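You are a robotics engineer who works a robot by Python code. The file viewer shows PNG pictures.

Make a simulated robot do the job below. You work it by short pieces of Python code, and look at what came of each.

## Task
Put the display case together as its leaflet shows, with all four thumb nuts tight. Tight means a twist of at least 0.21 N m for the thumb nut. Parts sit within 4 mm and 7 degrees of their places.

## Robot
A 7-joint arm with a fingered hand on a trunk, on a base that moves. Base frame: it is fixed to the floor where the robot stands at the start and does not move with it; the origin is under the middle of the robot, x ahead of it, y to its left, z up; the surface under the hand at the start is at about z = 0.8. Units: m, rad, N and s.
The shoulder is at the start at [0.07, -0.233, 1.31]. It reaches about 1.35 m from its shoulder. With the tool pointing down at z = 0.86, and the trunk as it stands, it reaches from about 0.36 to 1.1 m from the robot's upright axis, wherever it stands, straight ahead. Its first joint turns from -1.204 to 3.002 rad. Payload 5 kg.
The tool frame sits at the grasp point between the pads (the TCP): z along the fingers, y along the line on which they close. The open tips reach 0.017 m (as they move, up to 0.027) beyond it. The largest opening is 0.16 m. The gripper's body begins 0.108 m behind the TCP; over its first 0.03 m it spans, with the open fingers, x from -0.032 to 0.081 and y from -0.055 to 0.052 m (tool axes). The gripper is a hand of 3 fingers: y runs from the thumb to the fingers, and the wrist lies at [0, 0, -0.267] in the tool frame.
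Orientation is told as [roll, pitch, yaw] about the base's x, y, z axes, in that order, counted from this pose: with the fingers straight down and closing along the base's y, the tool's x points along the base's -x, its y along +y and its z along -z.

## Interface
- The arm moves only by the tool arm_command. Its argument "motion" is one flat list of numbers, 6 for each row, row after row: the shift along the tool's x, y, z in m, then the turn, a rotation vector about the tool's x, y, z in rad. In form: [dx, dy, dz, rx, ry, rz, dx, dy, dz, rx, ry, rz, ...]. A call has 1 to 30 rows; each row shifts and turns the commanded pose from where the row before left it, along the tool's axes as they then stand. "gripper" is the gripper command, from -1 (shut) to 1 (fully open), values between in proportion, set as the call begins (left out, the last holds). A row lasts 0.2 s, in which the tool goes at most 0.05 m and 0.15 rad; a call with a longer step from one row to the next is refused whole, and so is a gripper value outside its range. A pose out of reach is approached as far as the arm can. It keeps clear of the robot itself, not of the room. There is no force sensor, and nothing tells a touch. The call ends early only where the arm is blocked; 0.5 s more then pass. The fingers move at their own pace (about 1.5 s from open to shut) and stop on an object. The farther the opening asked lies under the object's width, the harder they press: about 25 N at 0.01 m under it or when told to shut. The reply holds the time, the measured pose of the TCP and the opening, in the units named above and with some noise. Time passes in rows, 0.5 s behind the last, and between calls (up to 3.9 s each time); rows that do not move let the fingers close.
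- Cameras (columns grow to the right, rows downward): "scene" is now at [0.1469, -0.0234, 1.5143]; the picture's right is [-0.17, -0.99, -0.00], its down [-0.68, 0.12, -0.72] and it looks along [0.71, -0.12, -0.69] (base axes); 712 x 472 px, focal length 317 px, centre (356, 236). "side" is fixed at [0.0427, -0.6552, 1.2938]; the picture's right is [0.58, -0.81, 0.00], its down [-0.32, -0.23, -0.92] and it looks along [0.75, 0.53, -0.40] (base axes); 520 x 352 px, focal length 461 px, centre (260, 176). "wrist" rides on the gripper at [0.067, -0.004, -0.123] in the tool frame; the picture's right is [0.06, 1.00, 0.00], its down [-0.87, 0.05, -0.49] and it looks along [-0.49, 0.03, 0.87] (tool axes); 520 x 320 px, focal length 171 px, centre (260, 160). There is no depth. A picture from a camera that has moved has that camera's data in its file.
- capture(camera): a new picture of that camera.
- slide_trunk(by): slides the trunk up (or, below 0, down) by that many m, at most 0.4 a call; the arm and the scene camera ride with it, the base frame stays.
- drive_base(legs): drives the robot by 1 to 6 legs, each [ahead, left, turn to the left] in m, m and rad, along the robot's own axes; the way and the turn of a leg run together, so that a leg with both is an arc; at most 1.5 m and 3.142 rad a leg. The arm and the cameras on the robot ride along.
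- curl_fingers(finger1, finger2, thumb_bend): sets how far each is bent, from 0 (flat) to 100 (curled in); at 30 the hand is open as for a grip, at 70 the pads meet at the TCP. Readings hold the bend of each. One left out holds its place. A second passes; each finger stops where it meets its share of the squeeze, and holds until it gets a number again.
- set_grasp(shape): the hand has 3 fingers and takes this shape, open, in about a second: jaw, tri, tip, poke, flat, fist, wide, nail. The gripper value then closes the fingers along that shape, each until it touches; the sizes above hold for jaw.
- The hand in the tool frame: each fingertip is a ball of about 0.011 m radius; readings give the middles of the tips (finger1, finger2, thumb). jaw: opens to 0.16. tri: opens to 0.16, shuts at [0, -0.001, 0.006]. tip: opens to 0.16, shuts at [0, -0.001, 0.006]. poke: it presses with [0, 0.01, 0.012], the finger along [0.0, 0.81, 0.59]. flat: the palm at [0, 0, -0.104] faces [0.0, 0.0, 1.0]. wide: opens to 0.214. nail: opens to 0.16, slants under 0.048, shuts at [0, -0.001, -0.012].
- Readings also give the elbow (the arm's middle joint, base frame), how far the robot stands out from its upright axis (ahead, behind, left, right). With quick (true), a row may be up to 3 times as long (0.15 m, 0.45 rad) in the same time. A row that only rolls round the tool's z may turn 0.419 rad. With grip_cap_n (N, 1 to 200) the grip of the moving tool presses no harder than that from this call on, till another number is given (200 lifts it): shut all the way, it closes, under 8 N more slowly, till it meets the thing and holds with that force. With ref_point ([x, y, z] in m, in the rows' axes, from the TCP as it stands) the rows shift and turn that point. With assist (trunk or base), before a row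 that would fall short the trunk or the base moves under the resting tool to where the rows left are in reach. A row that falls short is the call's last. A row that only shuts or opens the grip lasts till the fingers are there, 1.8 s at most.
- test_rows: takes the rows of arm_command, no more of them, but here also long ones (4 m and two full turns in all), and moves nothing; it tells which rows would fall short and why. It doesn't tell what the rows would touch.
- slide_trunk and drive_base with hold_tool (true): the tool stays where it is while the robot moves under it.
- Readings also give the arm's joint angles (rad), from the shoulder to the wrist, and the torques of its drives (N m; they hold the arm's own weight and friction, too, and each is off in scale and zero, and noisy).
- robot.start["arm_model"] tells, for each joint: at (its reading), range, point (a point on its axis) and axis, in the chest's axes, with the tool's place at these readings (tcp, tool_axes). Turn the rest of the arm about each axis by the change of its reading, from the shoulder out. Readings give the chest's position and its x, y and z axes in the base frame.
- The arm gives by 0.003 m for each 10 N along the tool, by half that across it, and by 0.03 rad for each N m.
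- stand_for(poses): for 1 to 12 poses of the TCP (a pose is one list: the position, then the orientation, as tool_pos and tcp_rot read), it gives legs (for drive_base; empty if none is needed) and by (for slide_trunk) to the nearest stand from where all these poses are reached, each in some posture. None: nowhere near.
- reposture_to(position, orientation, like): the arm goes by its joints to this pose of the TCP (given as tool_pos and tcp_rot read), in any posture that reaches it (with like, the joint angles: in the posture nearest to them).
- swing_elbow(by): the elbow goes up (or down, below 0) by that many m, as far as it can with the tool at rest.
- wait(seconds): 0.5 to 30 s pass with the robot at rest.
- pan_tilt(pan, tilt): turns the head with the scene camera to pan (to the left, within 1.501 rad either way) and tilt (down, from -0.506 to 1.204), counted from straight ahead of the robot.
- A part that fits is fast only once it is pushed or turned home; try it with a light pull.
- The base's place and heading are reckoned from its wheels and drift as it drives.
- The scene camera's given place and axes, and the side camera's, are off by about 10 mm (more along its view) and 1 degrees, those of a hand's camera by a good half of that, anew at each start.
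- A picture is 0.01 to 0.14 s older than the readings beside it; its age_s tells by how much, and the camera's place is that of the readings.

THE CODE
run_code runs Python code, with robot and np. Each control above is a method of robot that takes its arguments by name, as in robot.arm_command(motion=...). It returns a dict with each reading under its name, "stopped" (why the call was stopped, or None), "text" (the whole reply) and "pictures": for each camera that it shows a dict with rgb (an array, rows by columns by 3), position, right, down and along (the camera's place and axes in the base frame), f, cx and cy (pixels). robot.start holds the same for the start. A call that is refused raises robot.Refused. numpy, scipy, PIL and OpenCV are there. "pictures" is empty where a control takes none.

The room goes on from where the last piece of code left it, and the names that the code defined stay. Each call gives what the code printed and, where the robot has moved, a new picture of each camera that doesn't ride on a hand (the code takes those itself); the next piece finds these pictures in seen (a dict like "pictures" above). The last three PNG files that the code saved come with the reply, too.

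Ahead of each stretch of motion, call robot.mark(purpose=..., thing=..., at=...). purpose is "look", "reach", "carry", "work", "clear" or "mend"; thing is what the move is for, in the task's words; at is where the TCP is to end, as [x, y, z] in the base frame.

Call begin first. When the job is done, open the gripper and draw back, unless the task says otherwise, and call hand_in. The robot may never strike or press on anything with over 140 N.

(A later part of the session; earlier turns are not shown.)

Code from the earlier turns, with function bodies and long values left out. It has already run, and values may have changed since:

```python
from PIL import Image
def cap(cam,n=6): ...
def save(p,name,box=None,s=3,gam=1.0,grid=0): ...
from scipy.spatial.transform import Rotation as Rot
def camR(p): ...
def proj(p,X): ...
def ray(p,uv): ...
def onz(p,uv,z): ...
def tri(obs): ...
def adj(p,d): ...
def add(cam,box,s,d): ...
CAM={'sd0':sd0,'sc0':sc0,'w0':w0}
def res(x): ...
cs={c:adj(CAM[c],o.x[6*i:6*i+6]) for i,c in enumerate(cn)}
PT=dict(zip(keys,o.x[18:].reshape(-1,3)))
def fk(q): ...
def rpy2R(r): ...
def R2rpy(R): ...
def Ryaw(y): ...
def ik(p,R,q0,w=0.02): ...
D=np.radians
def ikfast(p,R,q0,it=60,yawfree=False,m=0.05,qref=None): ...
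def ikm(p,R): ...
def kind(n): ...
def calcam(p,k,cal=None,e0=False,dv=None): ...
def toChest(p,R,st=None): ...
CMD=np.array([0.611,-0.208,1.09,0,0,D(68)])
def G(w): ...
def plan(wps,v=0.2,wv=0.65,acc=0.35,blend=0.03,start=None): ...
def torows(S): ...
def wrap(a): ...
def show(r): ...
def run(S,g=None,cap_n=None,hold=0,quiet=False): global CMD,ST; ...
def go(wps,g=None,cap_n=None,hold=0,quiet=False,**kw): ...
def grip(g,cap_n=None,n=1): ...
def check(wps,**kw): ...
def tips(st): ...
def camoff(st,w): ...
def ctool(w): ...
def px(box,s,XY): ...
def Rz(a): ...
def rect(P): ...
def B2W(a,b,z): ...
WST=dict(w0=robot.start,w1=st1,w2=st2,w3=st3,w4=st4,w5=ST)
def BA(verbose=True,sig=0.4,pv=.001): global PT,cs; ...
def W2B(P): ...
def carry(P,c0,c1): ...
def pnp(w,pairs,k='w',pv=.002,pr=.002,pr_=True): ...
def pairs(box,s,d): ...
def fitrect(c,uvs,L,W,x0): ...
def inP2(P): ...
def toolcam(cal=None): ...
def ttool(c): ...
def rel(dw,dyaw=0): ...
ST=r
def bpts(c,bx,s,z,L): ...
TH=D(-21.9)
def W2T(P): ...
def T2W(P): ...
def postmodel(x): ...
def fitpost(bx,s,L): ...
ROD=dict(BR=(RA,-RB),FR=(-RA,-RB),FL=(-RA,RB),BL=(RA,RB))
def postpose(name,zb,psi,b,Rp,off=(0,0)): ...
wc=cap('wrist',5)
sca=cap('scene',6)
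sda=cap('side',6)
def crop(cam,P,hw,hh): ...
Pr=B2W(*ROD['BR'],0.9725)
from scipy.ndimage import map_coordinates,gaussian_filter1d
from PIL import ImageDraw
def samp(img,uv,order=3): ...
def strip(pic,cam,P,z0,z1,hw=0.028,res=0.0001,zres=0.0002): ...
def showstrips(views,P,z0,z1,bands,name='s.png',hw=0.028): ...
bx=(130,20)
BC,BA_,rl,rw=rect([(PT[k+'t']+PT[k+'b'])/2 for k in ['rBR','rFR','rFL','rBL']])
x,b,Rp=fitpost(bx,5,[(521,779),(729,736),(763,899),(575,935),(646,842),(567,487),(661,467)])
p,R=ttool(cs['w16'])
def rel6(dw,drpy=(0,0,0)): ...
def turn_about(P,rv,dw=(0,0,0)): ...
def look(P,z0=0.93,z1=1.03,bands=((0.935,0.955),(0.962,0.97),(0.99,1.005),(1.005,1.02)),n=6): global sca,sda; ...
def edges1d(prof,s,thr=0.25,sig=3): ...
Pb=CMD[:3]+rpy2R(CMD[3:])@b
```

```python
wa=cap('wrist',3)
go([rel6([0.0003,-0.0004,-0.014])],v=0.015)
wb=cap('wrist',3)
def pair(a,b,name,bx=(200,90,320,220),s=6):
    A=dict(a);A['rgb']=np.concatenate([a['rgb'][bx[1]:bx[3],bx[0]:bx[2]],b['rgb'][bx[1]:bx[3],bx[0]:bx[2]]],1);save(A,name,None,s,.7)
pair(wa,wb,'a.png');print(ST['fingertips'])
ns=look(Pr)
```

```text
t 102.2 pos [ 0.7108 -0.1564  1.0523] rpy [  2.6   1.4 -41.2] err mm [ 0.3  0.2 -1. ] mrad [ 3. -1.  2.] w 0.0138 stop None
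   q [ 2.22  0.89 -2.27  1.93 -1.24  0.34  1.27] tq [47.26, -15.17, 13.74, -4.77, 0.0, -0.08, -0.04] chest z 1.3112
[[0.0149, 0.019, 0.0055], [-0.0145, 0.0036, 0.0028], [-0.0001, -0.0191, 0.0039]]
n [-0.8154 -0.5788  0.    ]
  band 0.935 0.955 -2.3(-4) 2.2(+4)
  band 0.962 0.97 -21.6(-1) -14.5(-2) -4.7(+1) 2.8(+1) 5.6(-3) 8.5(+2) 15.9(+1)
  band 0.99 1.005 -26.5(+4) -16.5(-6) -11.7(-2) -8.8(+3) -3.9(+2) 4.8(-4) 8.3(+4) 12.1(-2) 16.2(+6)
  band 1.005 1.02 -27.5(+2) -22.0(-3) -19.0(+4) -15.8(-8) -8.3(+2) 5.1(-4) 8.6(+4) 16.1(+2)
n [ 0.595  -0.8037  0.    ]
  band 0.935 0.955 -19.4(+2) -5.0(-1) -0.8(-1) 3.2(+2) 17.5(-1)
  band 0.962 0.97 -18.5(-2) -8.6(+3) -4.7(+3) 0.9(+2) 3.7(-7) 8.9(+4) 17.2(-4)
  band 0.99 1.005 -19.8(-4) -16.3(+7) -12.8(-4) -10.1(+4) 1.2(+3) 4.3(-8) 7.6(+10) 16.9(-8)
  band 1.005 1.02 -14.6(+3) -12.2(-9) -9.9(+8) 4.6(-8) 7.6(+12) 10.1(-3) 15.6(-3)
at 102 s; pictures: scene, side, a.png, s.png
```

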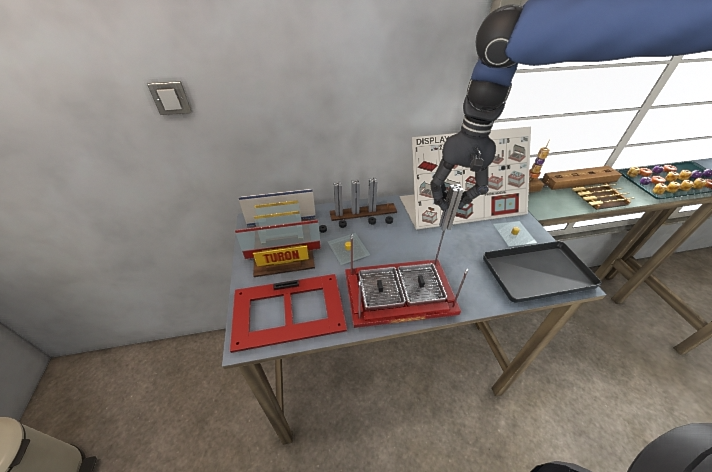

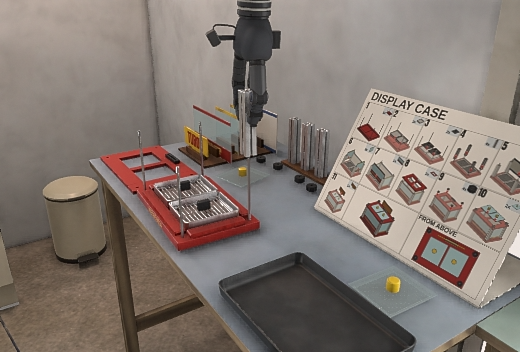

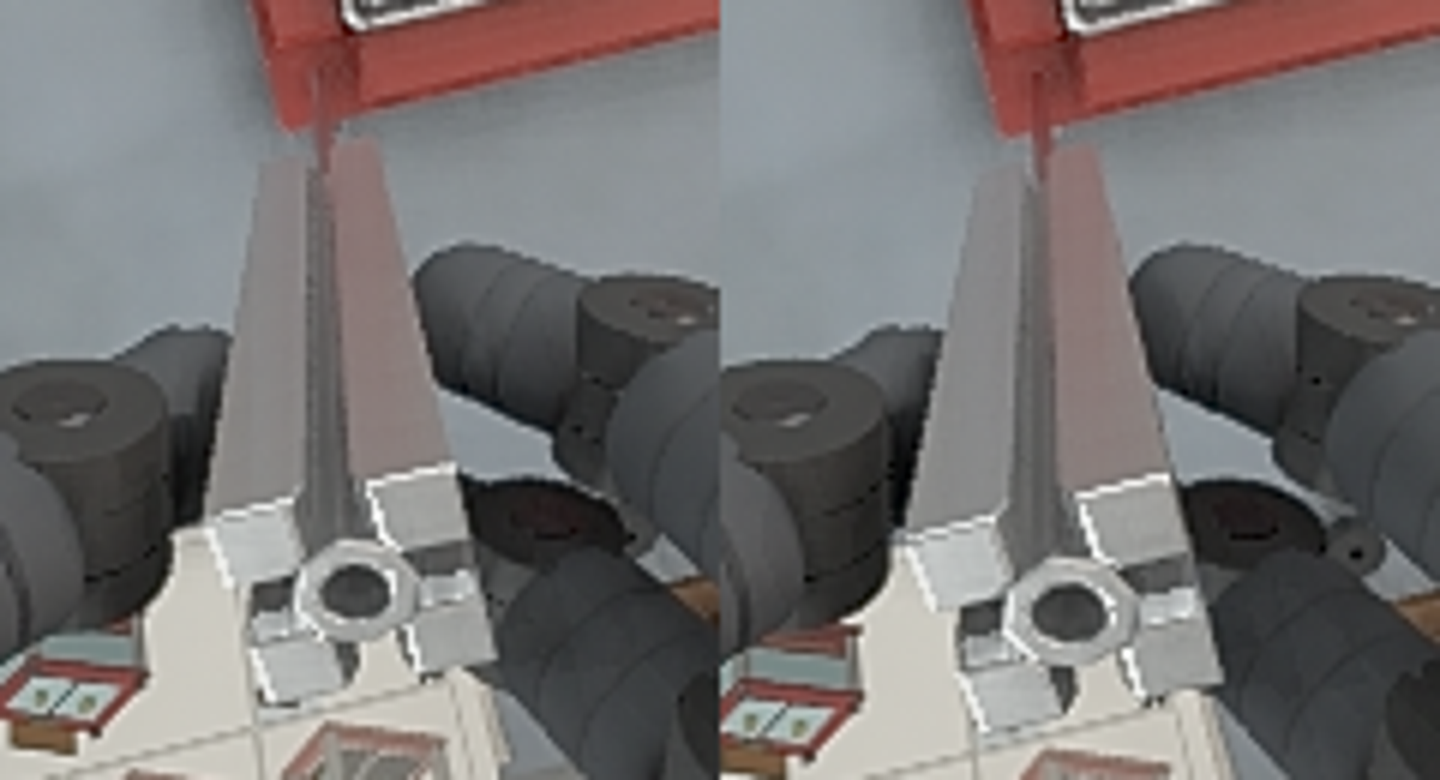

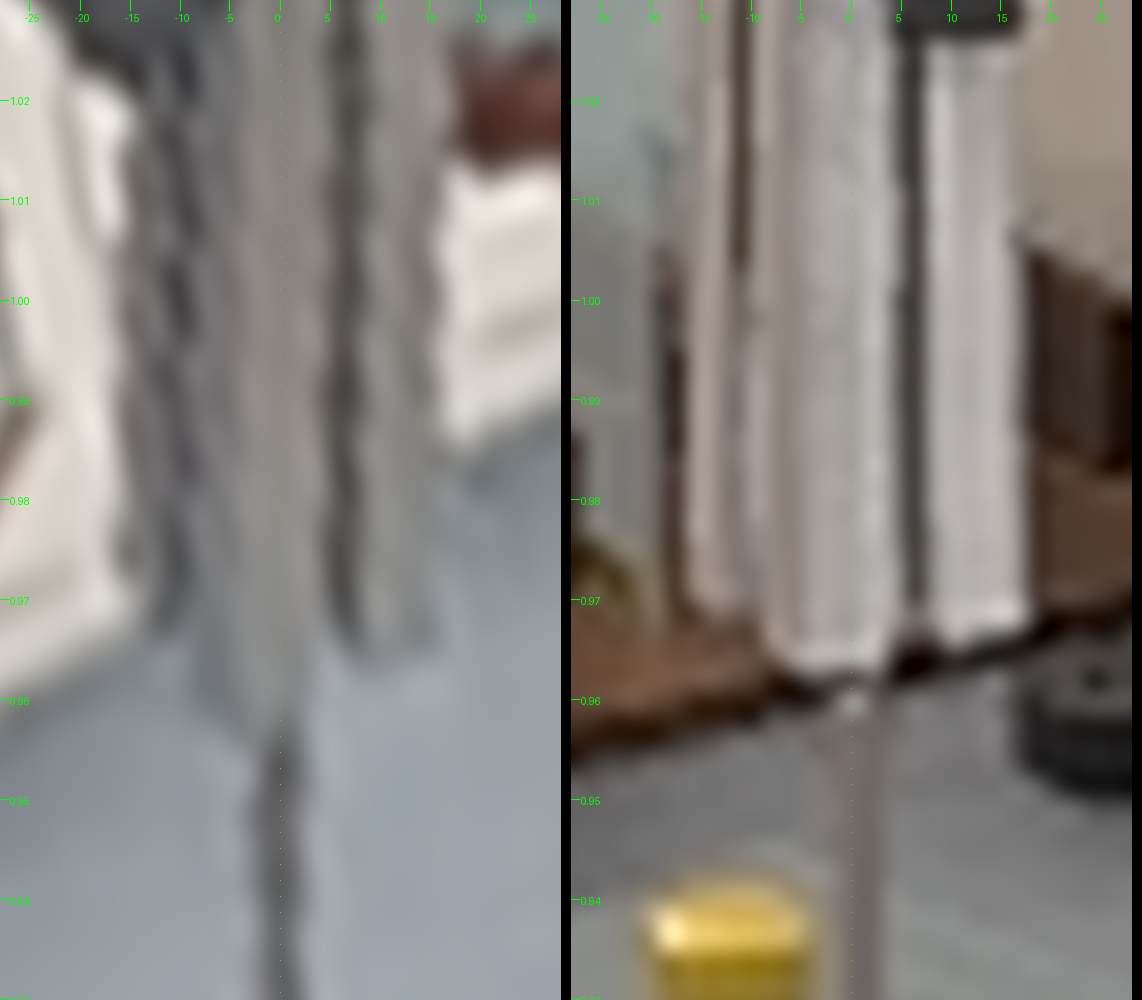

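```python
wa=wb
go([rel6([0,0,-0.012])],v=0.015)
wb=cap('wrist',3)
pair(wa,wb,'a.png');print(ST['fingertips'])
ns=look(Pr)
```

```text
t 103.5 pos [ 0.7101 -0.1571  1.0403] rpy [  2.6   1.3 -41.2] err mm [-0.4 -0.5 -1. ] mrad [ 3. -3.  2.] w 0.0129 stop None
   q [ 2.2   0.9  -2.27  1.93 -1.23  0.32  1.27] tq [46.5, -14.98, 13.68, -4.71, 0.13, -0.02, -0.01] chest z 1.3113
[[0.0149, 0.019, 0.0055], [-0.0152, 0.0047, 0.0027], [-0.0001, -0.0191, 0.0039]]
n [-0.8154 -0.5789  0.    ]
  band 0.935 0.955 -1.9(-2) 2.5(+4)
  band 0.962 0.97 -23.3(-1) -17.1(-3) -12.8(-1) -9.6(+2) -4.3(+1) 4.0(-4) 7.9(+3) 16.1(+1)
  band 0.99 1.005 -26.4(+4) -16.2(-6) -11.8(-2) -8.8(+2) -3.8(+2) 4.6(-4) 8.3(+4) 16.7(+6)
  band 1.005 1.02 -27.5(+2) -21.5(-5) -15.3(-3) -8.1(+2) -3.7(+2) 5.3(-4) 8.7(+4) 16.5(+2)
n [ 0.595  -0.8037  0.    ]
  band 0.935 0.955 -19.4(+2) -0.2(-2) 3.4(+2) 17.5(-1)
  band 0.962 0.97 -19.0(-3) -16.5(+7) -11.1(-4) -8.6(+5) 5.0(-8) 7.9(+7) 17.4(-10)
  band 0.99 1.005 -19.7(-4) -16.3(+7) -13.2(-3) -10.3(+3) 1.1(+3) 4.0(-8) 7.6(+9) 16.9(-8)
  band 1.005 1.02 -14.6(+2) -12.2(-7) -9.9(+7) 4.8(-6) 7.8(+6)
at 104 s; pictures: scene, side, a.png, s.png
```

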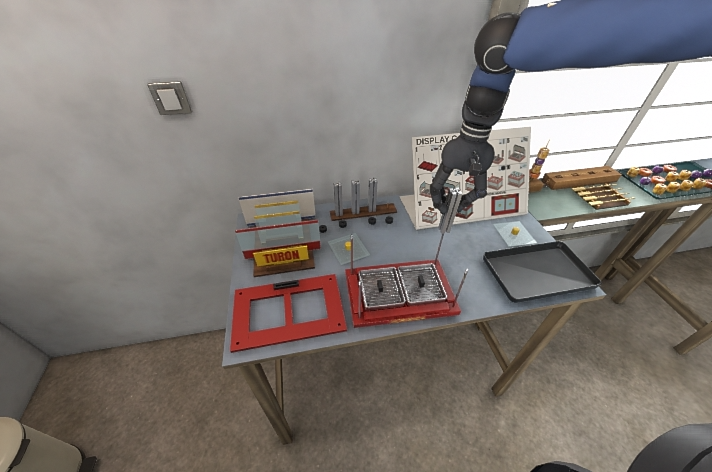

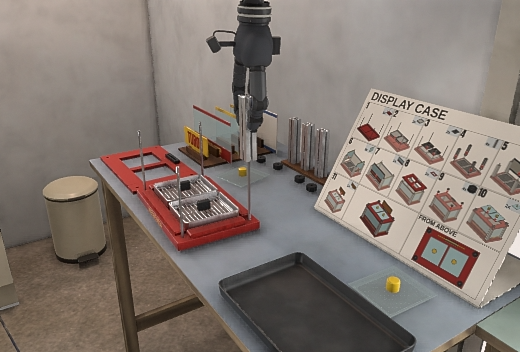

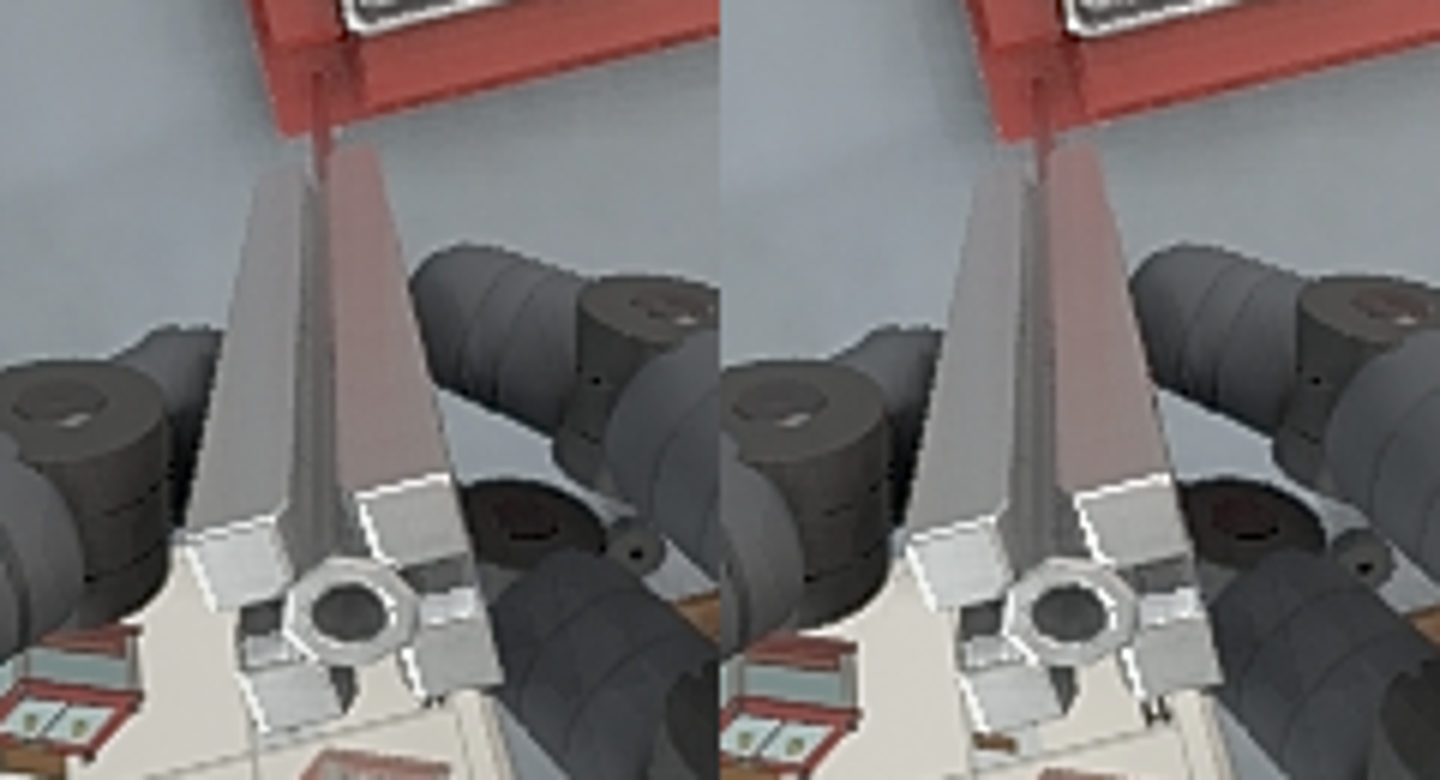

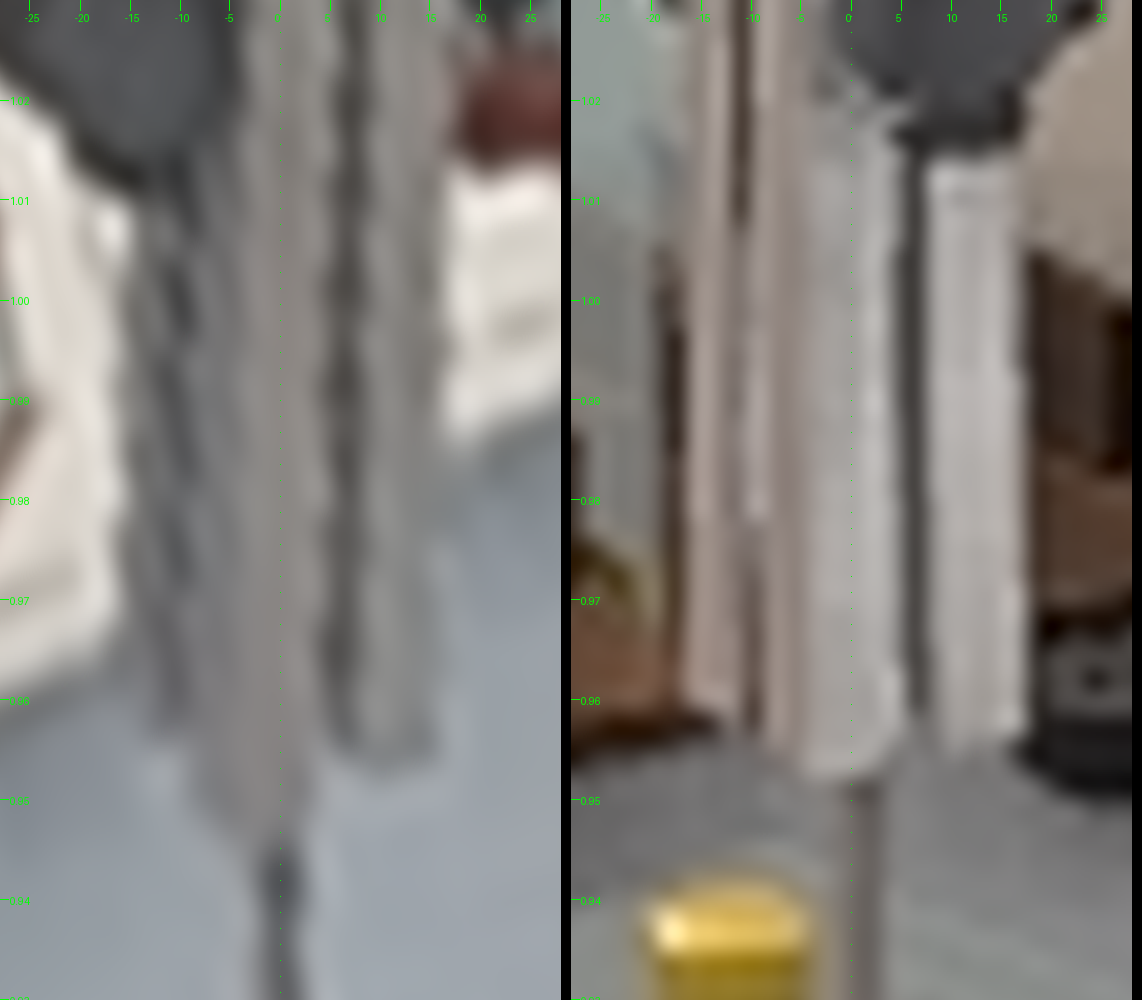

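```python
x,b,Rp=fitpost((200,90),6,[(186,541),(448,473),(501,684),(260,739),(350,612),(258,171),(375,144)])
p,R=ttool(calcam(wb,'w'));print('bottom',W2B(p+R@b),'top',W2B(p+R@x[:3]),np.degrees(R2rpy(R@Rp)),np.degrees(BA_))
```

```text
top [  7.4   2.3 -46.1] bottom [ 1.6 -1.6 83.2] rot deg [  2.08  -2.28 -17.86] rms 0.35
bottom [ 0.0756 -0.124   0.958 ] top [ 0.0724 -0.125   1.0875] [  0.41    -1.4319 -23.549 ] -25.338337912720135
at 104 s; pictures: none, as the robot has not moved
```

```python
Pg=CMD[:3]+rpy2R(CMD[3:])@(x[:3]+Rp[:,2]*0.05)
T1=turn_about(Pg,[0,0,D(-1.2)],[0.0012,0.0002,-0.012]);T2=T1.copy();T2[2]=CMD[2]-0.1255
go([T1,T2],v=[0.03,0.06],blend=0.005)
wb=cap('wrist',3);save(wb,'a.png',(160,50,360,230),6,.7,20);print(ST['fingertips'])
ns=look(Pr,0.80,0.90,[(0.85,0.87),(0.87,0.89)])
```

```text
t 106.3 pos [ 0.7133 -0.1555  0.9154] rpy [  2.4   1.4 -42.6] err mm [ 1.7  0.9 -0.4] mrad [-1. -1. -1.] w 0.0128 stop None
   q [ 1.95  0.92 -2.2   1.9  -1.17  0.15  1.28] tq [48.58, -10.73, 13.57, -1.51, 0.53, 0.57, -0.01] chest z 1.313
[[0.0149, 0.019, 0.0055], [-0.015, 0.0064, 0.0036], [-0.0001, -0.0191, 0.0039]]
n [-0.8153 -0.579   0.    ]
  band 0.85 0.87 -16.4(-2) -12.8(-1) -9.0(+2) 3.7(-2) 7.8(+2) 16.2(+1)
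  band 0.87 0.89 -22.4(-1) -17.0(-2) -12.0(-1) -8.7(+2) 4.0(-3) 8.0(+3) 16.5(+1)
n [ 0.595  -0.8037  0.    ]
  band 0.85 0.87 -12.2(-3) -9.7(+3) 2.2(+2) 4.8(-5) 7.8(+4)
  band 0.87 0.89 -16.0(-3) -13.9(+2) -11.8(-5) -9.3(+5) 2.2(+2) 4.9(-6) 7.8(+3) 17.1(+3)
at 106 s; pictures: scene, side, a.png, s.png
```

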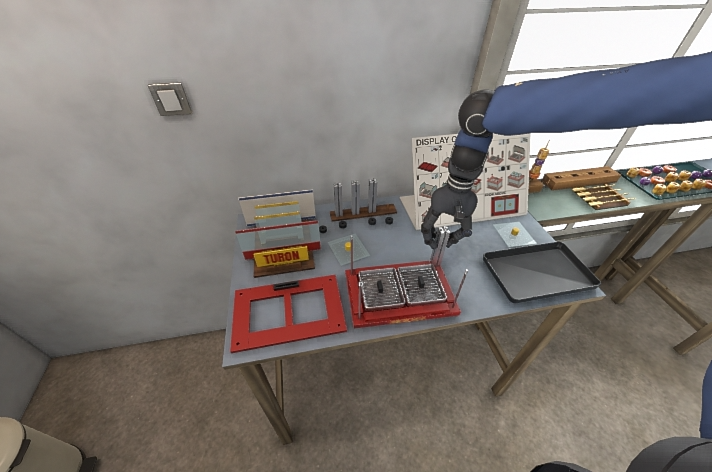

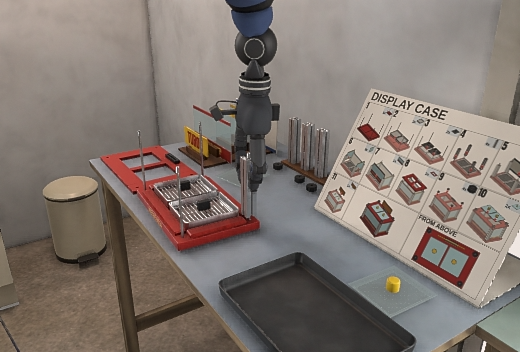

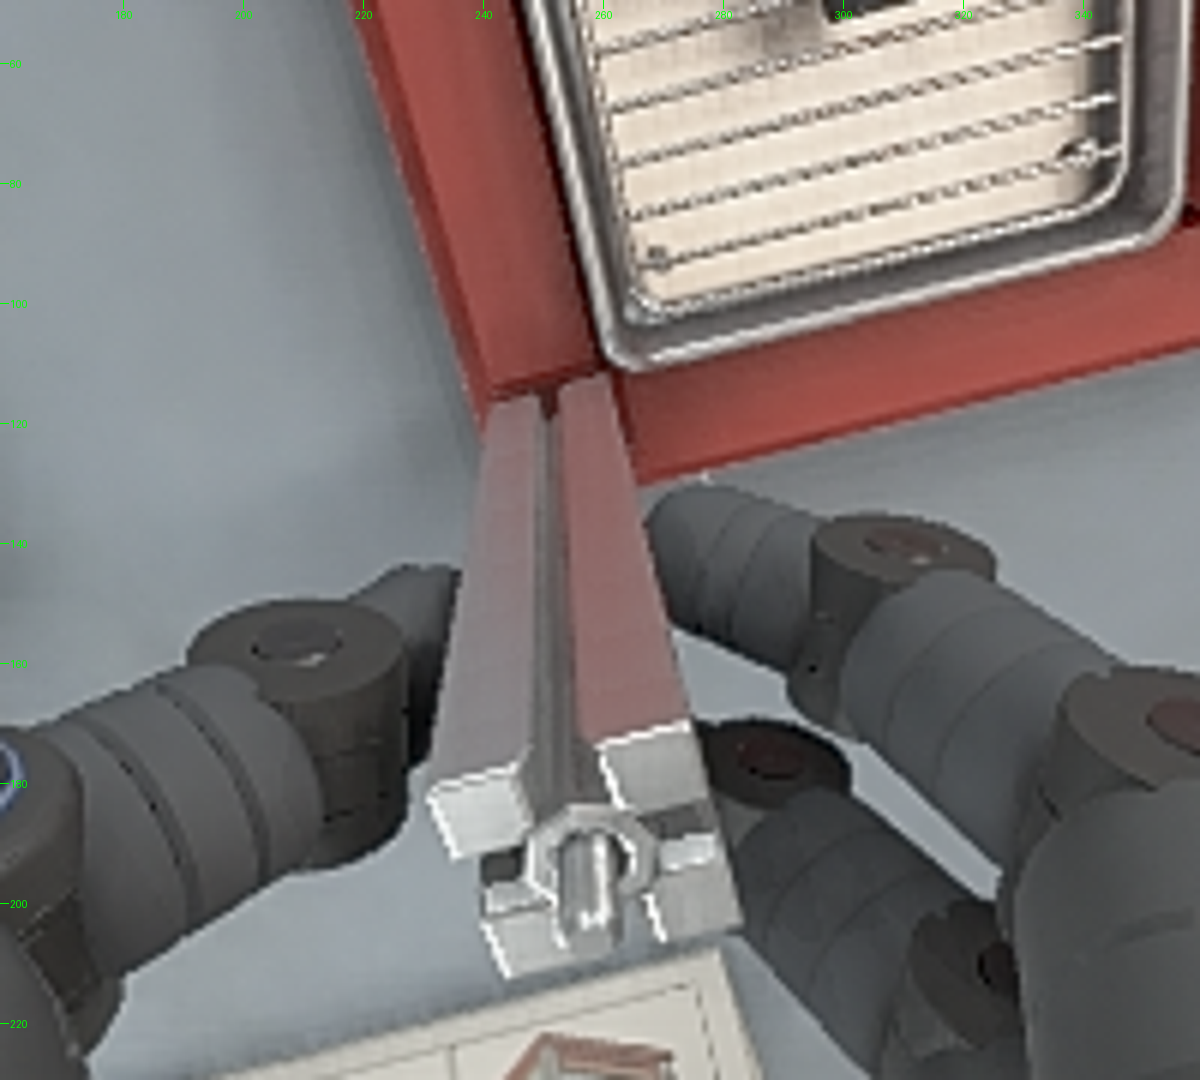

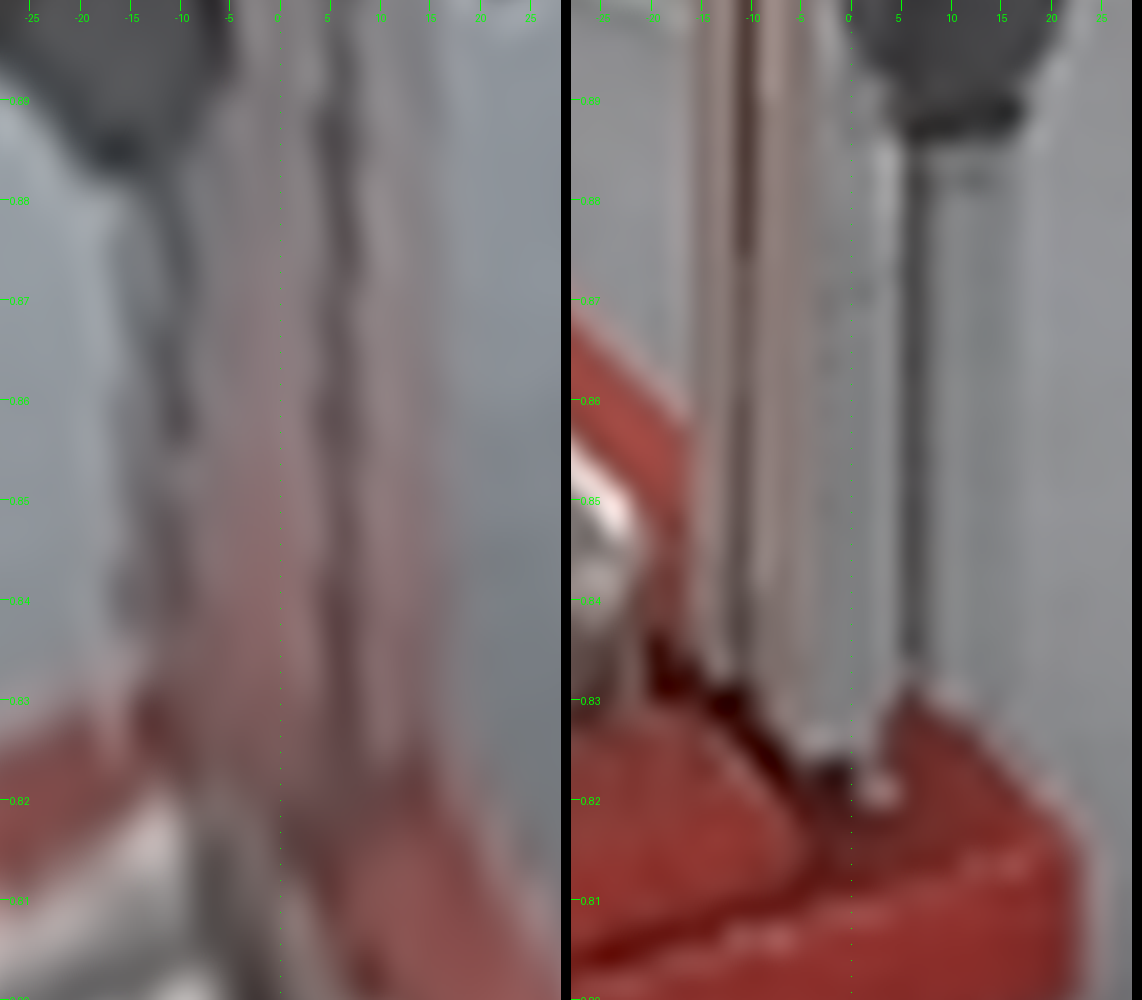

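```python
x,b,Rp=fitpost((160,50),6,[(427,792),(690,721),(743,926),(505,982),(591,858),(497,400),(609,375)])
c=calcam(wb,'w');p,R=ttool(c);print('bottom',W2B(p+R@b),'top',W2B(p+R@x[:3]),np.degrees(R2rpy(R@Rp)),np.degrees(BA_))
print(bpts(c,(160,50),6,.8285,[(640,478),(1200,340),(373,0),(490,385)]))
dy=BA_-R2rpy(R@Rp)[2];dz=0.8208-(p+R@b)[2];print(np.degrees(dy),dz)
Pg=CMD[:3]+rpy2R(CMD[3:])@(x[:3]+Rp[:,2]*0.05)
T1=turn_about(Pg,[0,0,dy],[-0.0005,0,-0.002]);T2=T1.copy();T2[2]=CMD[2]+dz-0.0005
go([T1,T2],v=0.02,blend=0.001)
wa=cap('wrist',3)
robot.mark(purpose='clear',thing='first post',at=list(CMD[:3]))
grip(G(0.05),cap_n=200)
wb=cap('wrist',3);pair(wa,wb,'a.png',(200,90,320,230));print(ST['fingertips'])
```

```text
top [  6.5   2.5 -45.9] bottom [ 3.6 -2.2 83.4] rot deg [  2.31  -0.96 -18.4 ] rms 0.42
bottom [ 0.0745 -0.1232  0.8323] top [ 0.0747 -0.1241  0.9618] [  0.3771   0.0952 -24.1195] -25.338337912720135
[[0.0861, -0.1106], [0.0863, 0.0062], [-0.0075, -0.1364], [0.0596, -0.1357]]
-1.2188272987203415 -0.01145560932963996
t 107.5 pos [ 0.7125 -0.1567  0.9052] rpy [  2.5   1.5 -43.7] err mm [ 1.5 -0.2  1.4] mrad [1. 0. 1.] w 0.0128 stop None
   q [ 1.93  0.92 -2.2   1.9  -1.16  0.13  1.29] tq [47.72, -8.6, 12.99, -1.2, -0.17, 0.46, -0.08] chest z 1.313
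t 108.9 pos [ 0.711  -0.1556  0.9039] rpy [  2.5   1.5 -43.7] err mm [-0.   0.9  0.1] mrad [1. 0. 1.] w 0.0503 stop None
   q [ 1.93  0.92 -2.2   1.9  -1.15  0.13  1.29] tq [49.5, -8.76, 13.09, -2.29, 0.04, -0.1, 0.02] chest z 1.313
[[0.0142, 0.0351, 0.0054], [-0.0148, 0.0352, 0.0064], [-0.0004, -0.0372, 0.0052]]
at 109 s; pictures: scene, side, a.png
```

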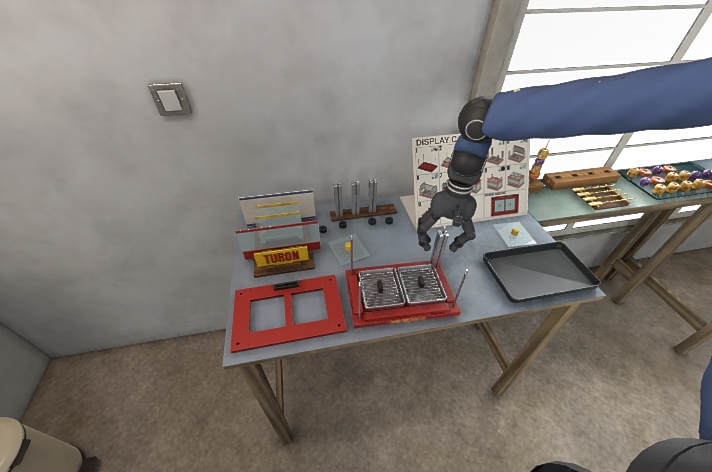

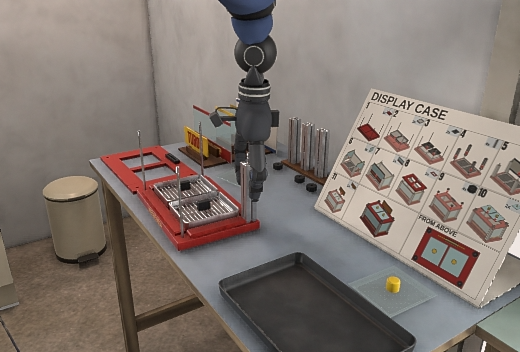

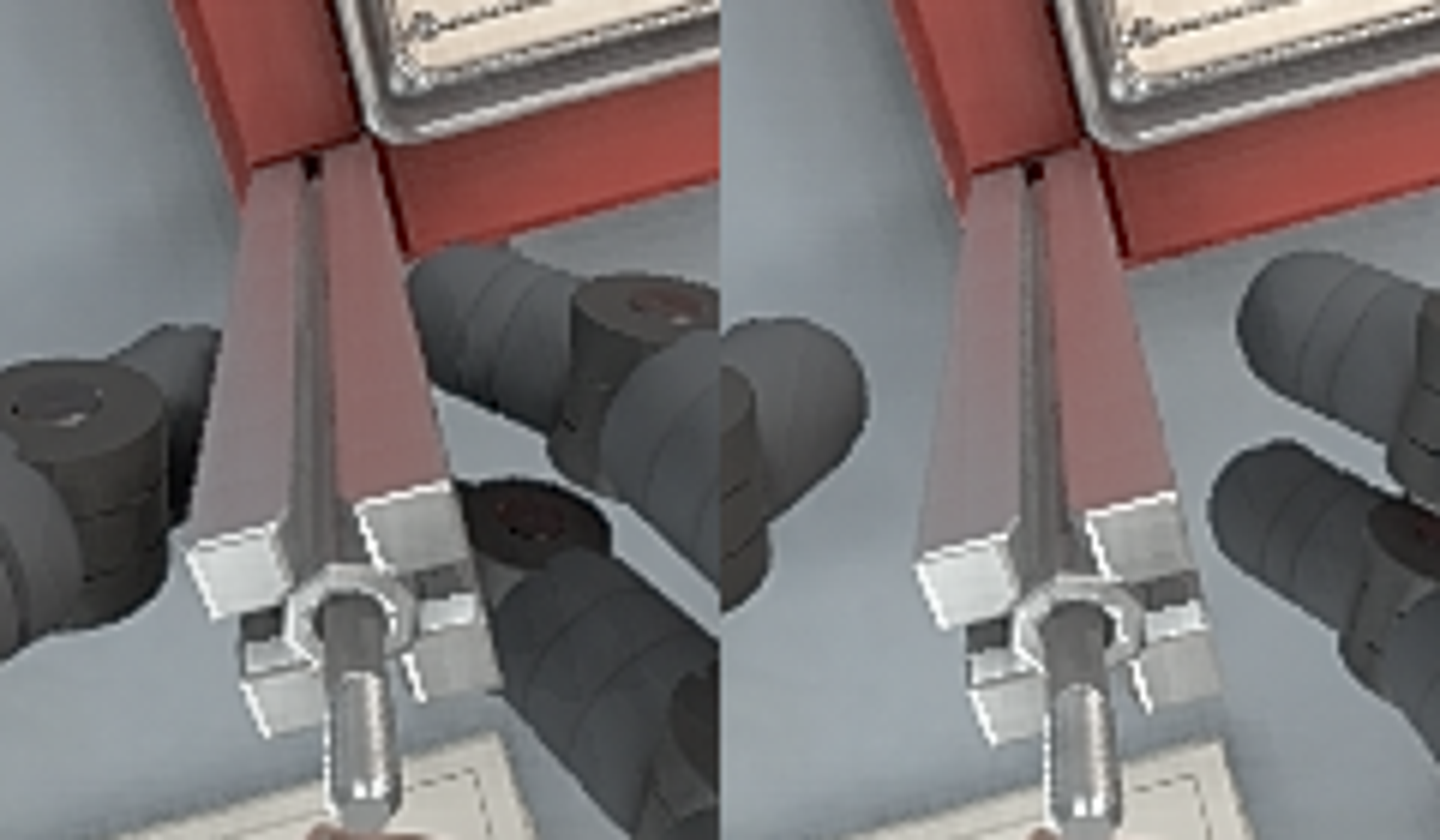

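```python
x,b,Rp=fitpost((200,90),6,[(197,556),(454,489),(502,700),(273,748),(358,624),(251,175),(370,149)])
c=calcam(wb,'w');p,R=ttool(c);print('bottom',W2B(p+R@b),'top',W2B(p+R@x[:3]),np.degrees(R2rpy(R@Rp)),np.degrees(BA_))
def topost(k,bT):
    yaw=TH+np.pi/2-D(17.5)
    tg=T2W([1.0141,bT,0.897])-Ryaw(yaw)@np.array([0.0055,0,0])
    robot.mark(purpose='reach',thing=k,at=list(tg))
    wps=[np.r_[CMD[:2],1.03,CMD[3:]],np.r_[tg[:2],1.03,0,0,yaw],np.r_[tg[:2],0.95,0,0,yaw],np.r_[tg,0,0,yaw]]
    check(wps,blend=[0.025,0.035,.01,0])
    go(wps,v=[0.22,0.22,0.15,0.08],blend=[0.025,0.035,.01,0],hold=1)
topost('second post',0.2448)
wa=cap('wrist',3);save(wa,'a.png',(160,80,360,260),6,.7,20)
```

```text
top [  5.1   3.1 -45.3] bottom [ 0.3 -2.7 84. ] rot deg [  2.89  -1.71 -17.43] rms 0.53
bottom [ 0.0758 -0.1252  0.8189] top [ 0.0747 -0.1246  0.9484] [ -0.2764  -0.4961 -26.3308] -25.338337912720135
24 rows; every row is in reach
t 114.2 pos [ 1.0366 -0.1468  0.897 ] rpy [ 0.  -0.2 50.5] err mm [0.9 0.1 0. ] mrad [ 0. -3. -1.] w 0.0503 stop None
   q [ 1.76  0.32 -2.22  1.01 -1.15  0.46 -0.55] tq [73.2, -0.1, 9.69, -6.97, 0.06, -0.27, -0.04] chest z 1.3088
at 114 s; pictures: scene, side, a.png
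```

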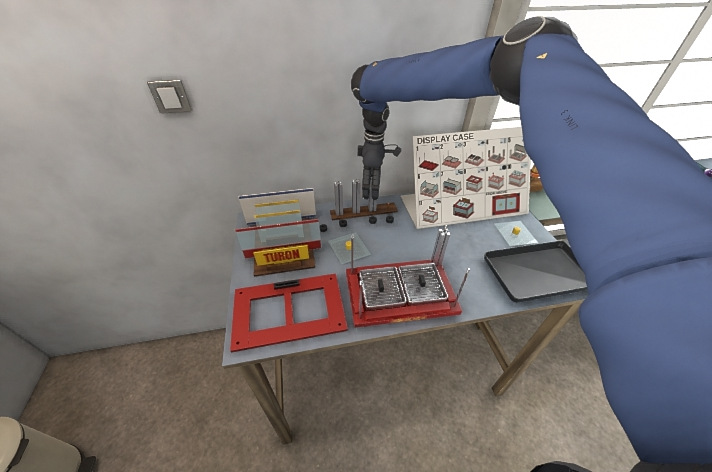

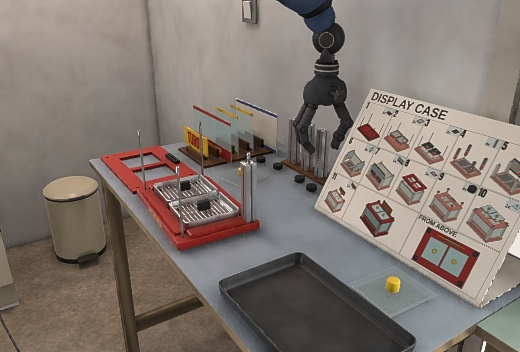

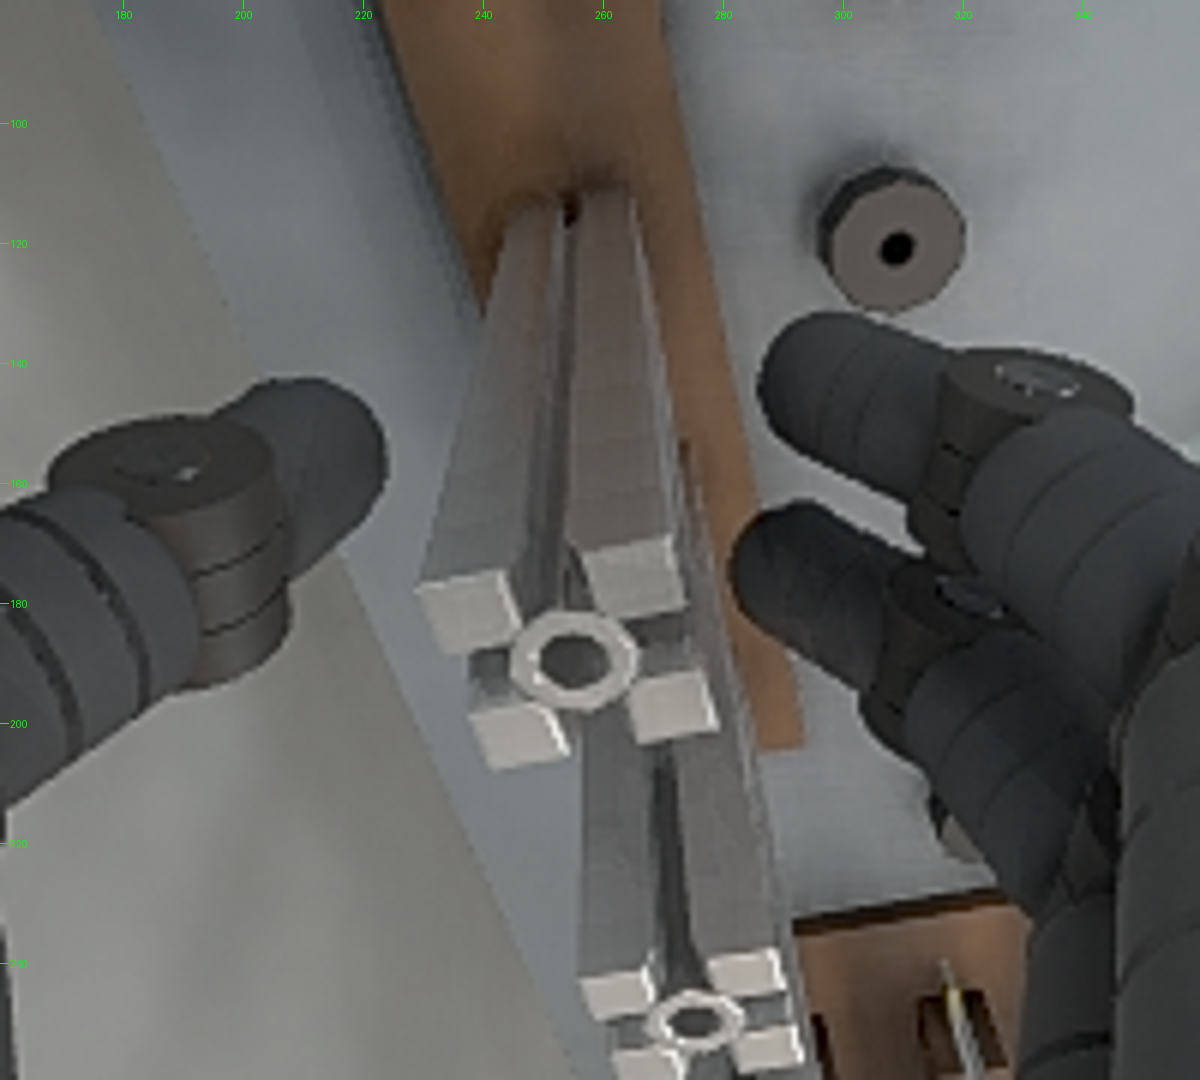

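```python
bx=(160,80)
x,b,Rp=fitpost(bx,6,[(414,584),(672,533),(718,730),(497,772),(574,660),(511,207),(627,184)])
grip(-1,cap_n=20);print(ST['fingertips'],ST['bend'])
wa=cap('wrist',3)
robot.mark(purpose='carry',thing='second post',at=list(B2W(*ROD['FR'],0.905)))
go([rel([0,0,0.025]),rel([0,0,0.10])],v=[0.06,0.18],blend=0.01);print(ST['fingertips'])
wb=cap('wrist',3);pair(wa,wb,'a.png')
```

```text
top [  5.4   1.  -41.9] bottom [ 5.1  0.7 87.6] rot deg [  0.16  -0.15 -17.37] rms 0.38
t 116.1 pos [ 1.0366 -0.1469  0.8968] rpy [ 0.  -0.2 50.5] err mm [ 0.9 -0.  -0.2] mrad [ 0. -3. -1.] w 0.0186 stop None
   q [ 1.76  0.32 -2.22  1.01 -1.15  0.46 -0.55] tq [73.08, -0.88, 9.5, -6.9, 0.19, -0.34, 0.07] chest z 1.3088
[[0.0157, 0.0197, 0.0055], [-0.015, 0.0153, 0.0059], [-0.0007, -0.0226, 0.0049]] [65.0, 68.0, 64.0]
t 117.8 pos [ 1.0385 -0.147   0.9959] rpy [ 0.  -0.2 50.5] err mm [ 2.8 -0.1 -1.1] mrad [ 0. -3. -1.] w 0.0137 stop None
   q [ 1.87  0.32 -2.2   1.02 -1.25  0.52 -0.59] tq [73.28, -2.68, 9.35, -8.27, -0.18, -0.07, -0.08] chest z 1.3088
[[0.0157, 0.0197, 0.0055], [-0.015, -0.0003, 0.0023], [-0.0004, -0.017, 0.0033]]
at 118 s; pictures: scene, side, a.png
```

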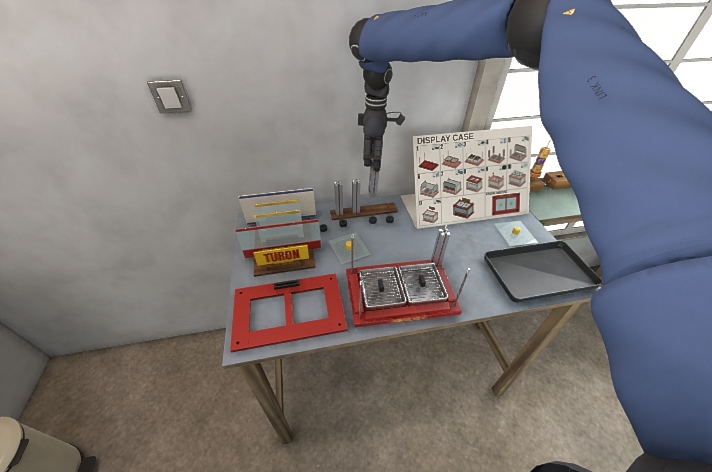

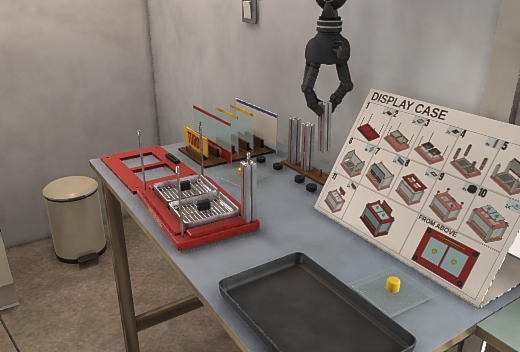

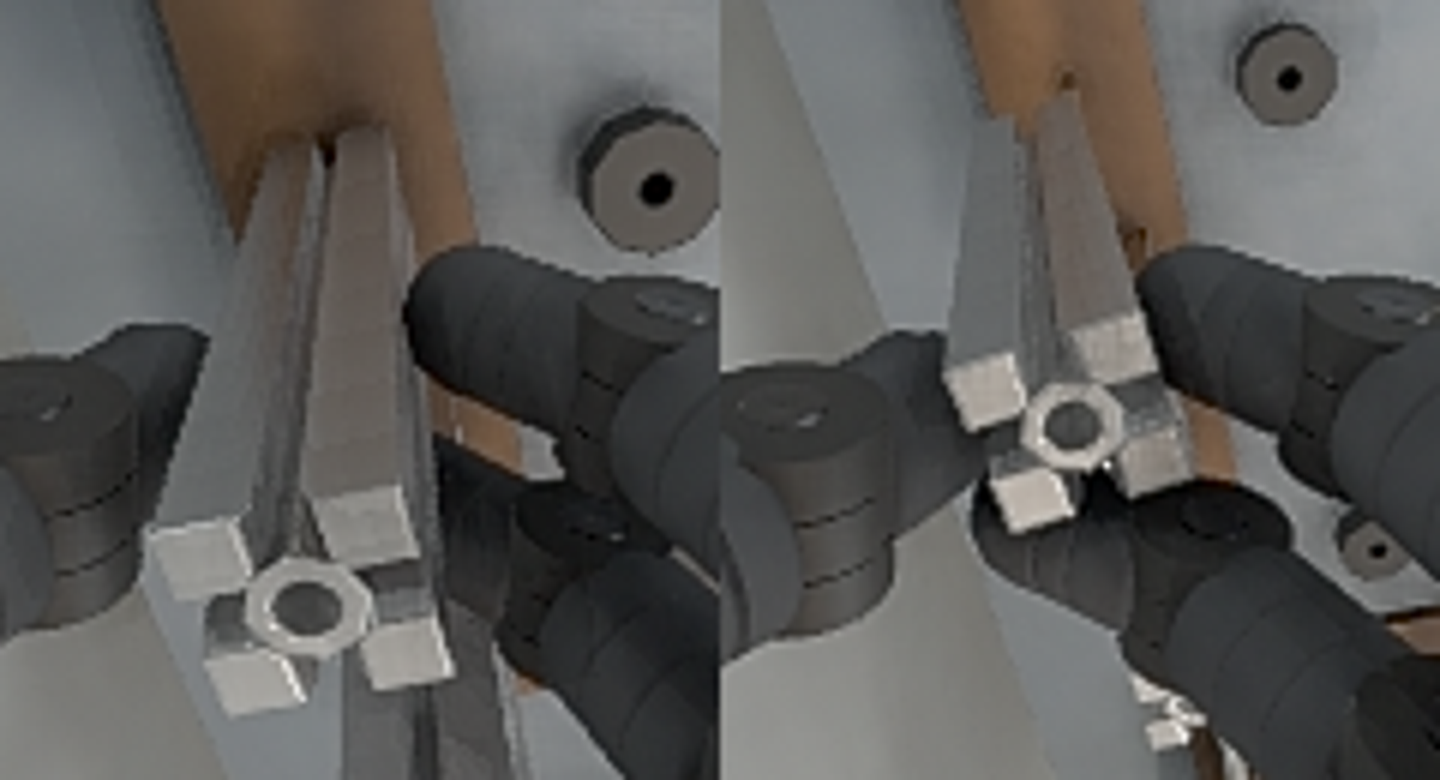

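```python
x,b,Rp=fitpost((200,90),6,[(223,369),(416,312),(470,474),(291,533),(352,425),(270,119),(355,90)])
for t in np.array(ST['fingertips']): print(Rp.T@(t-x[:3]))
wc=cap('wrist',5);pair(wb,wc,'a.png',(215,95,305,195),8)
sda=cap('side',4);save(sda,'b.png',(290,60,360,180),9,.7,10)
```

```text
top [ 6.3  2.3 -9.5] bottom [  3.8  -2.9 119.8] rot deg [  2.52  -0.68 -21.53] rms 0.57
[0.0024 0.0203 0.0141]
[-0.0188 -0.0097  0.0124]
[ 0.0009 -0.0198  0.0137]
at 118 s; pictures: a.png, b.png
```

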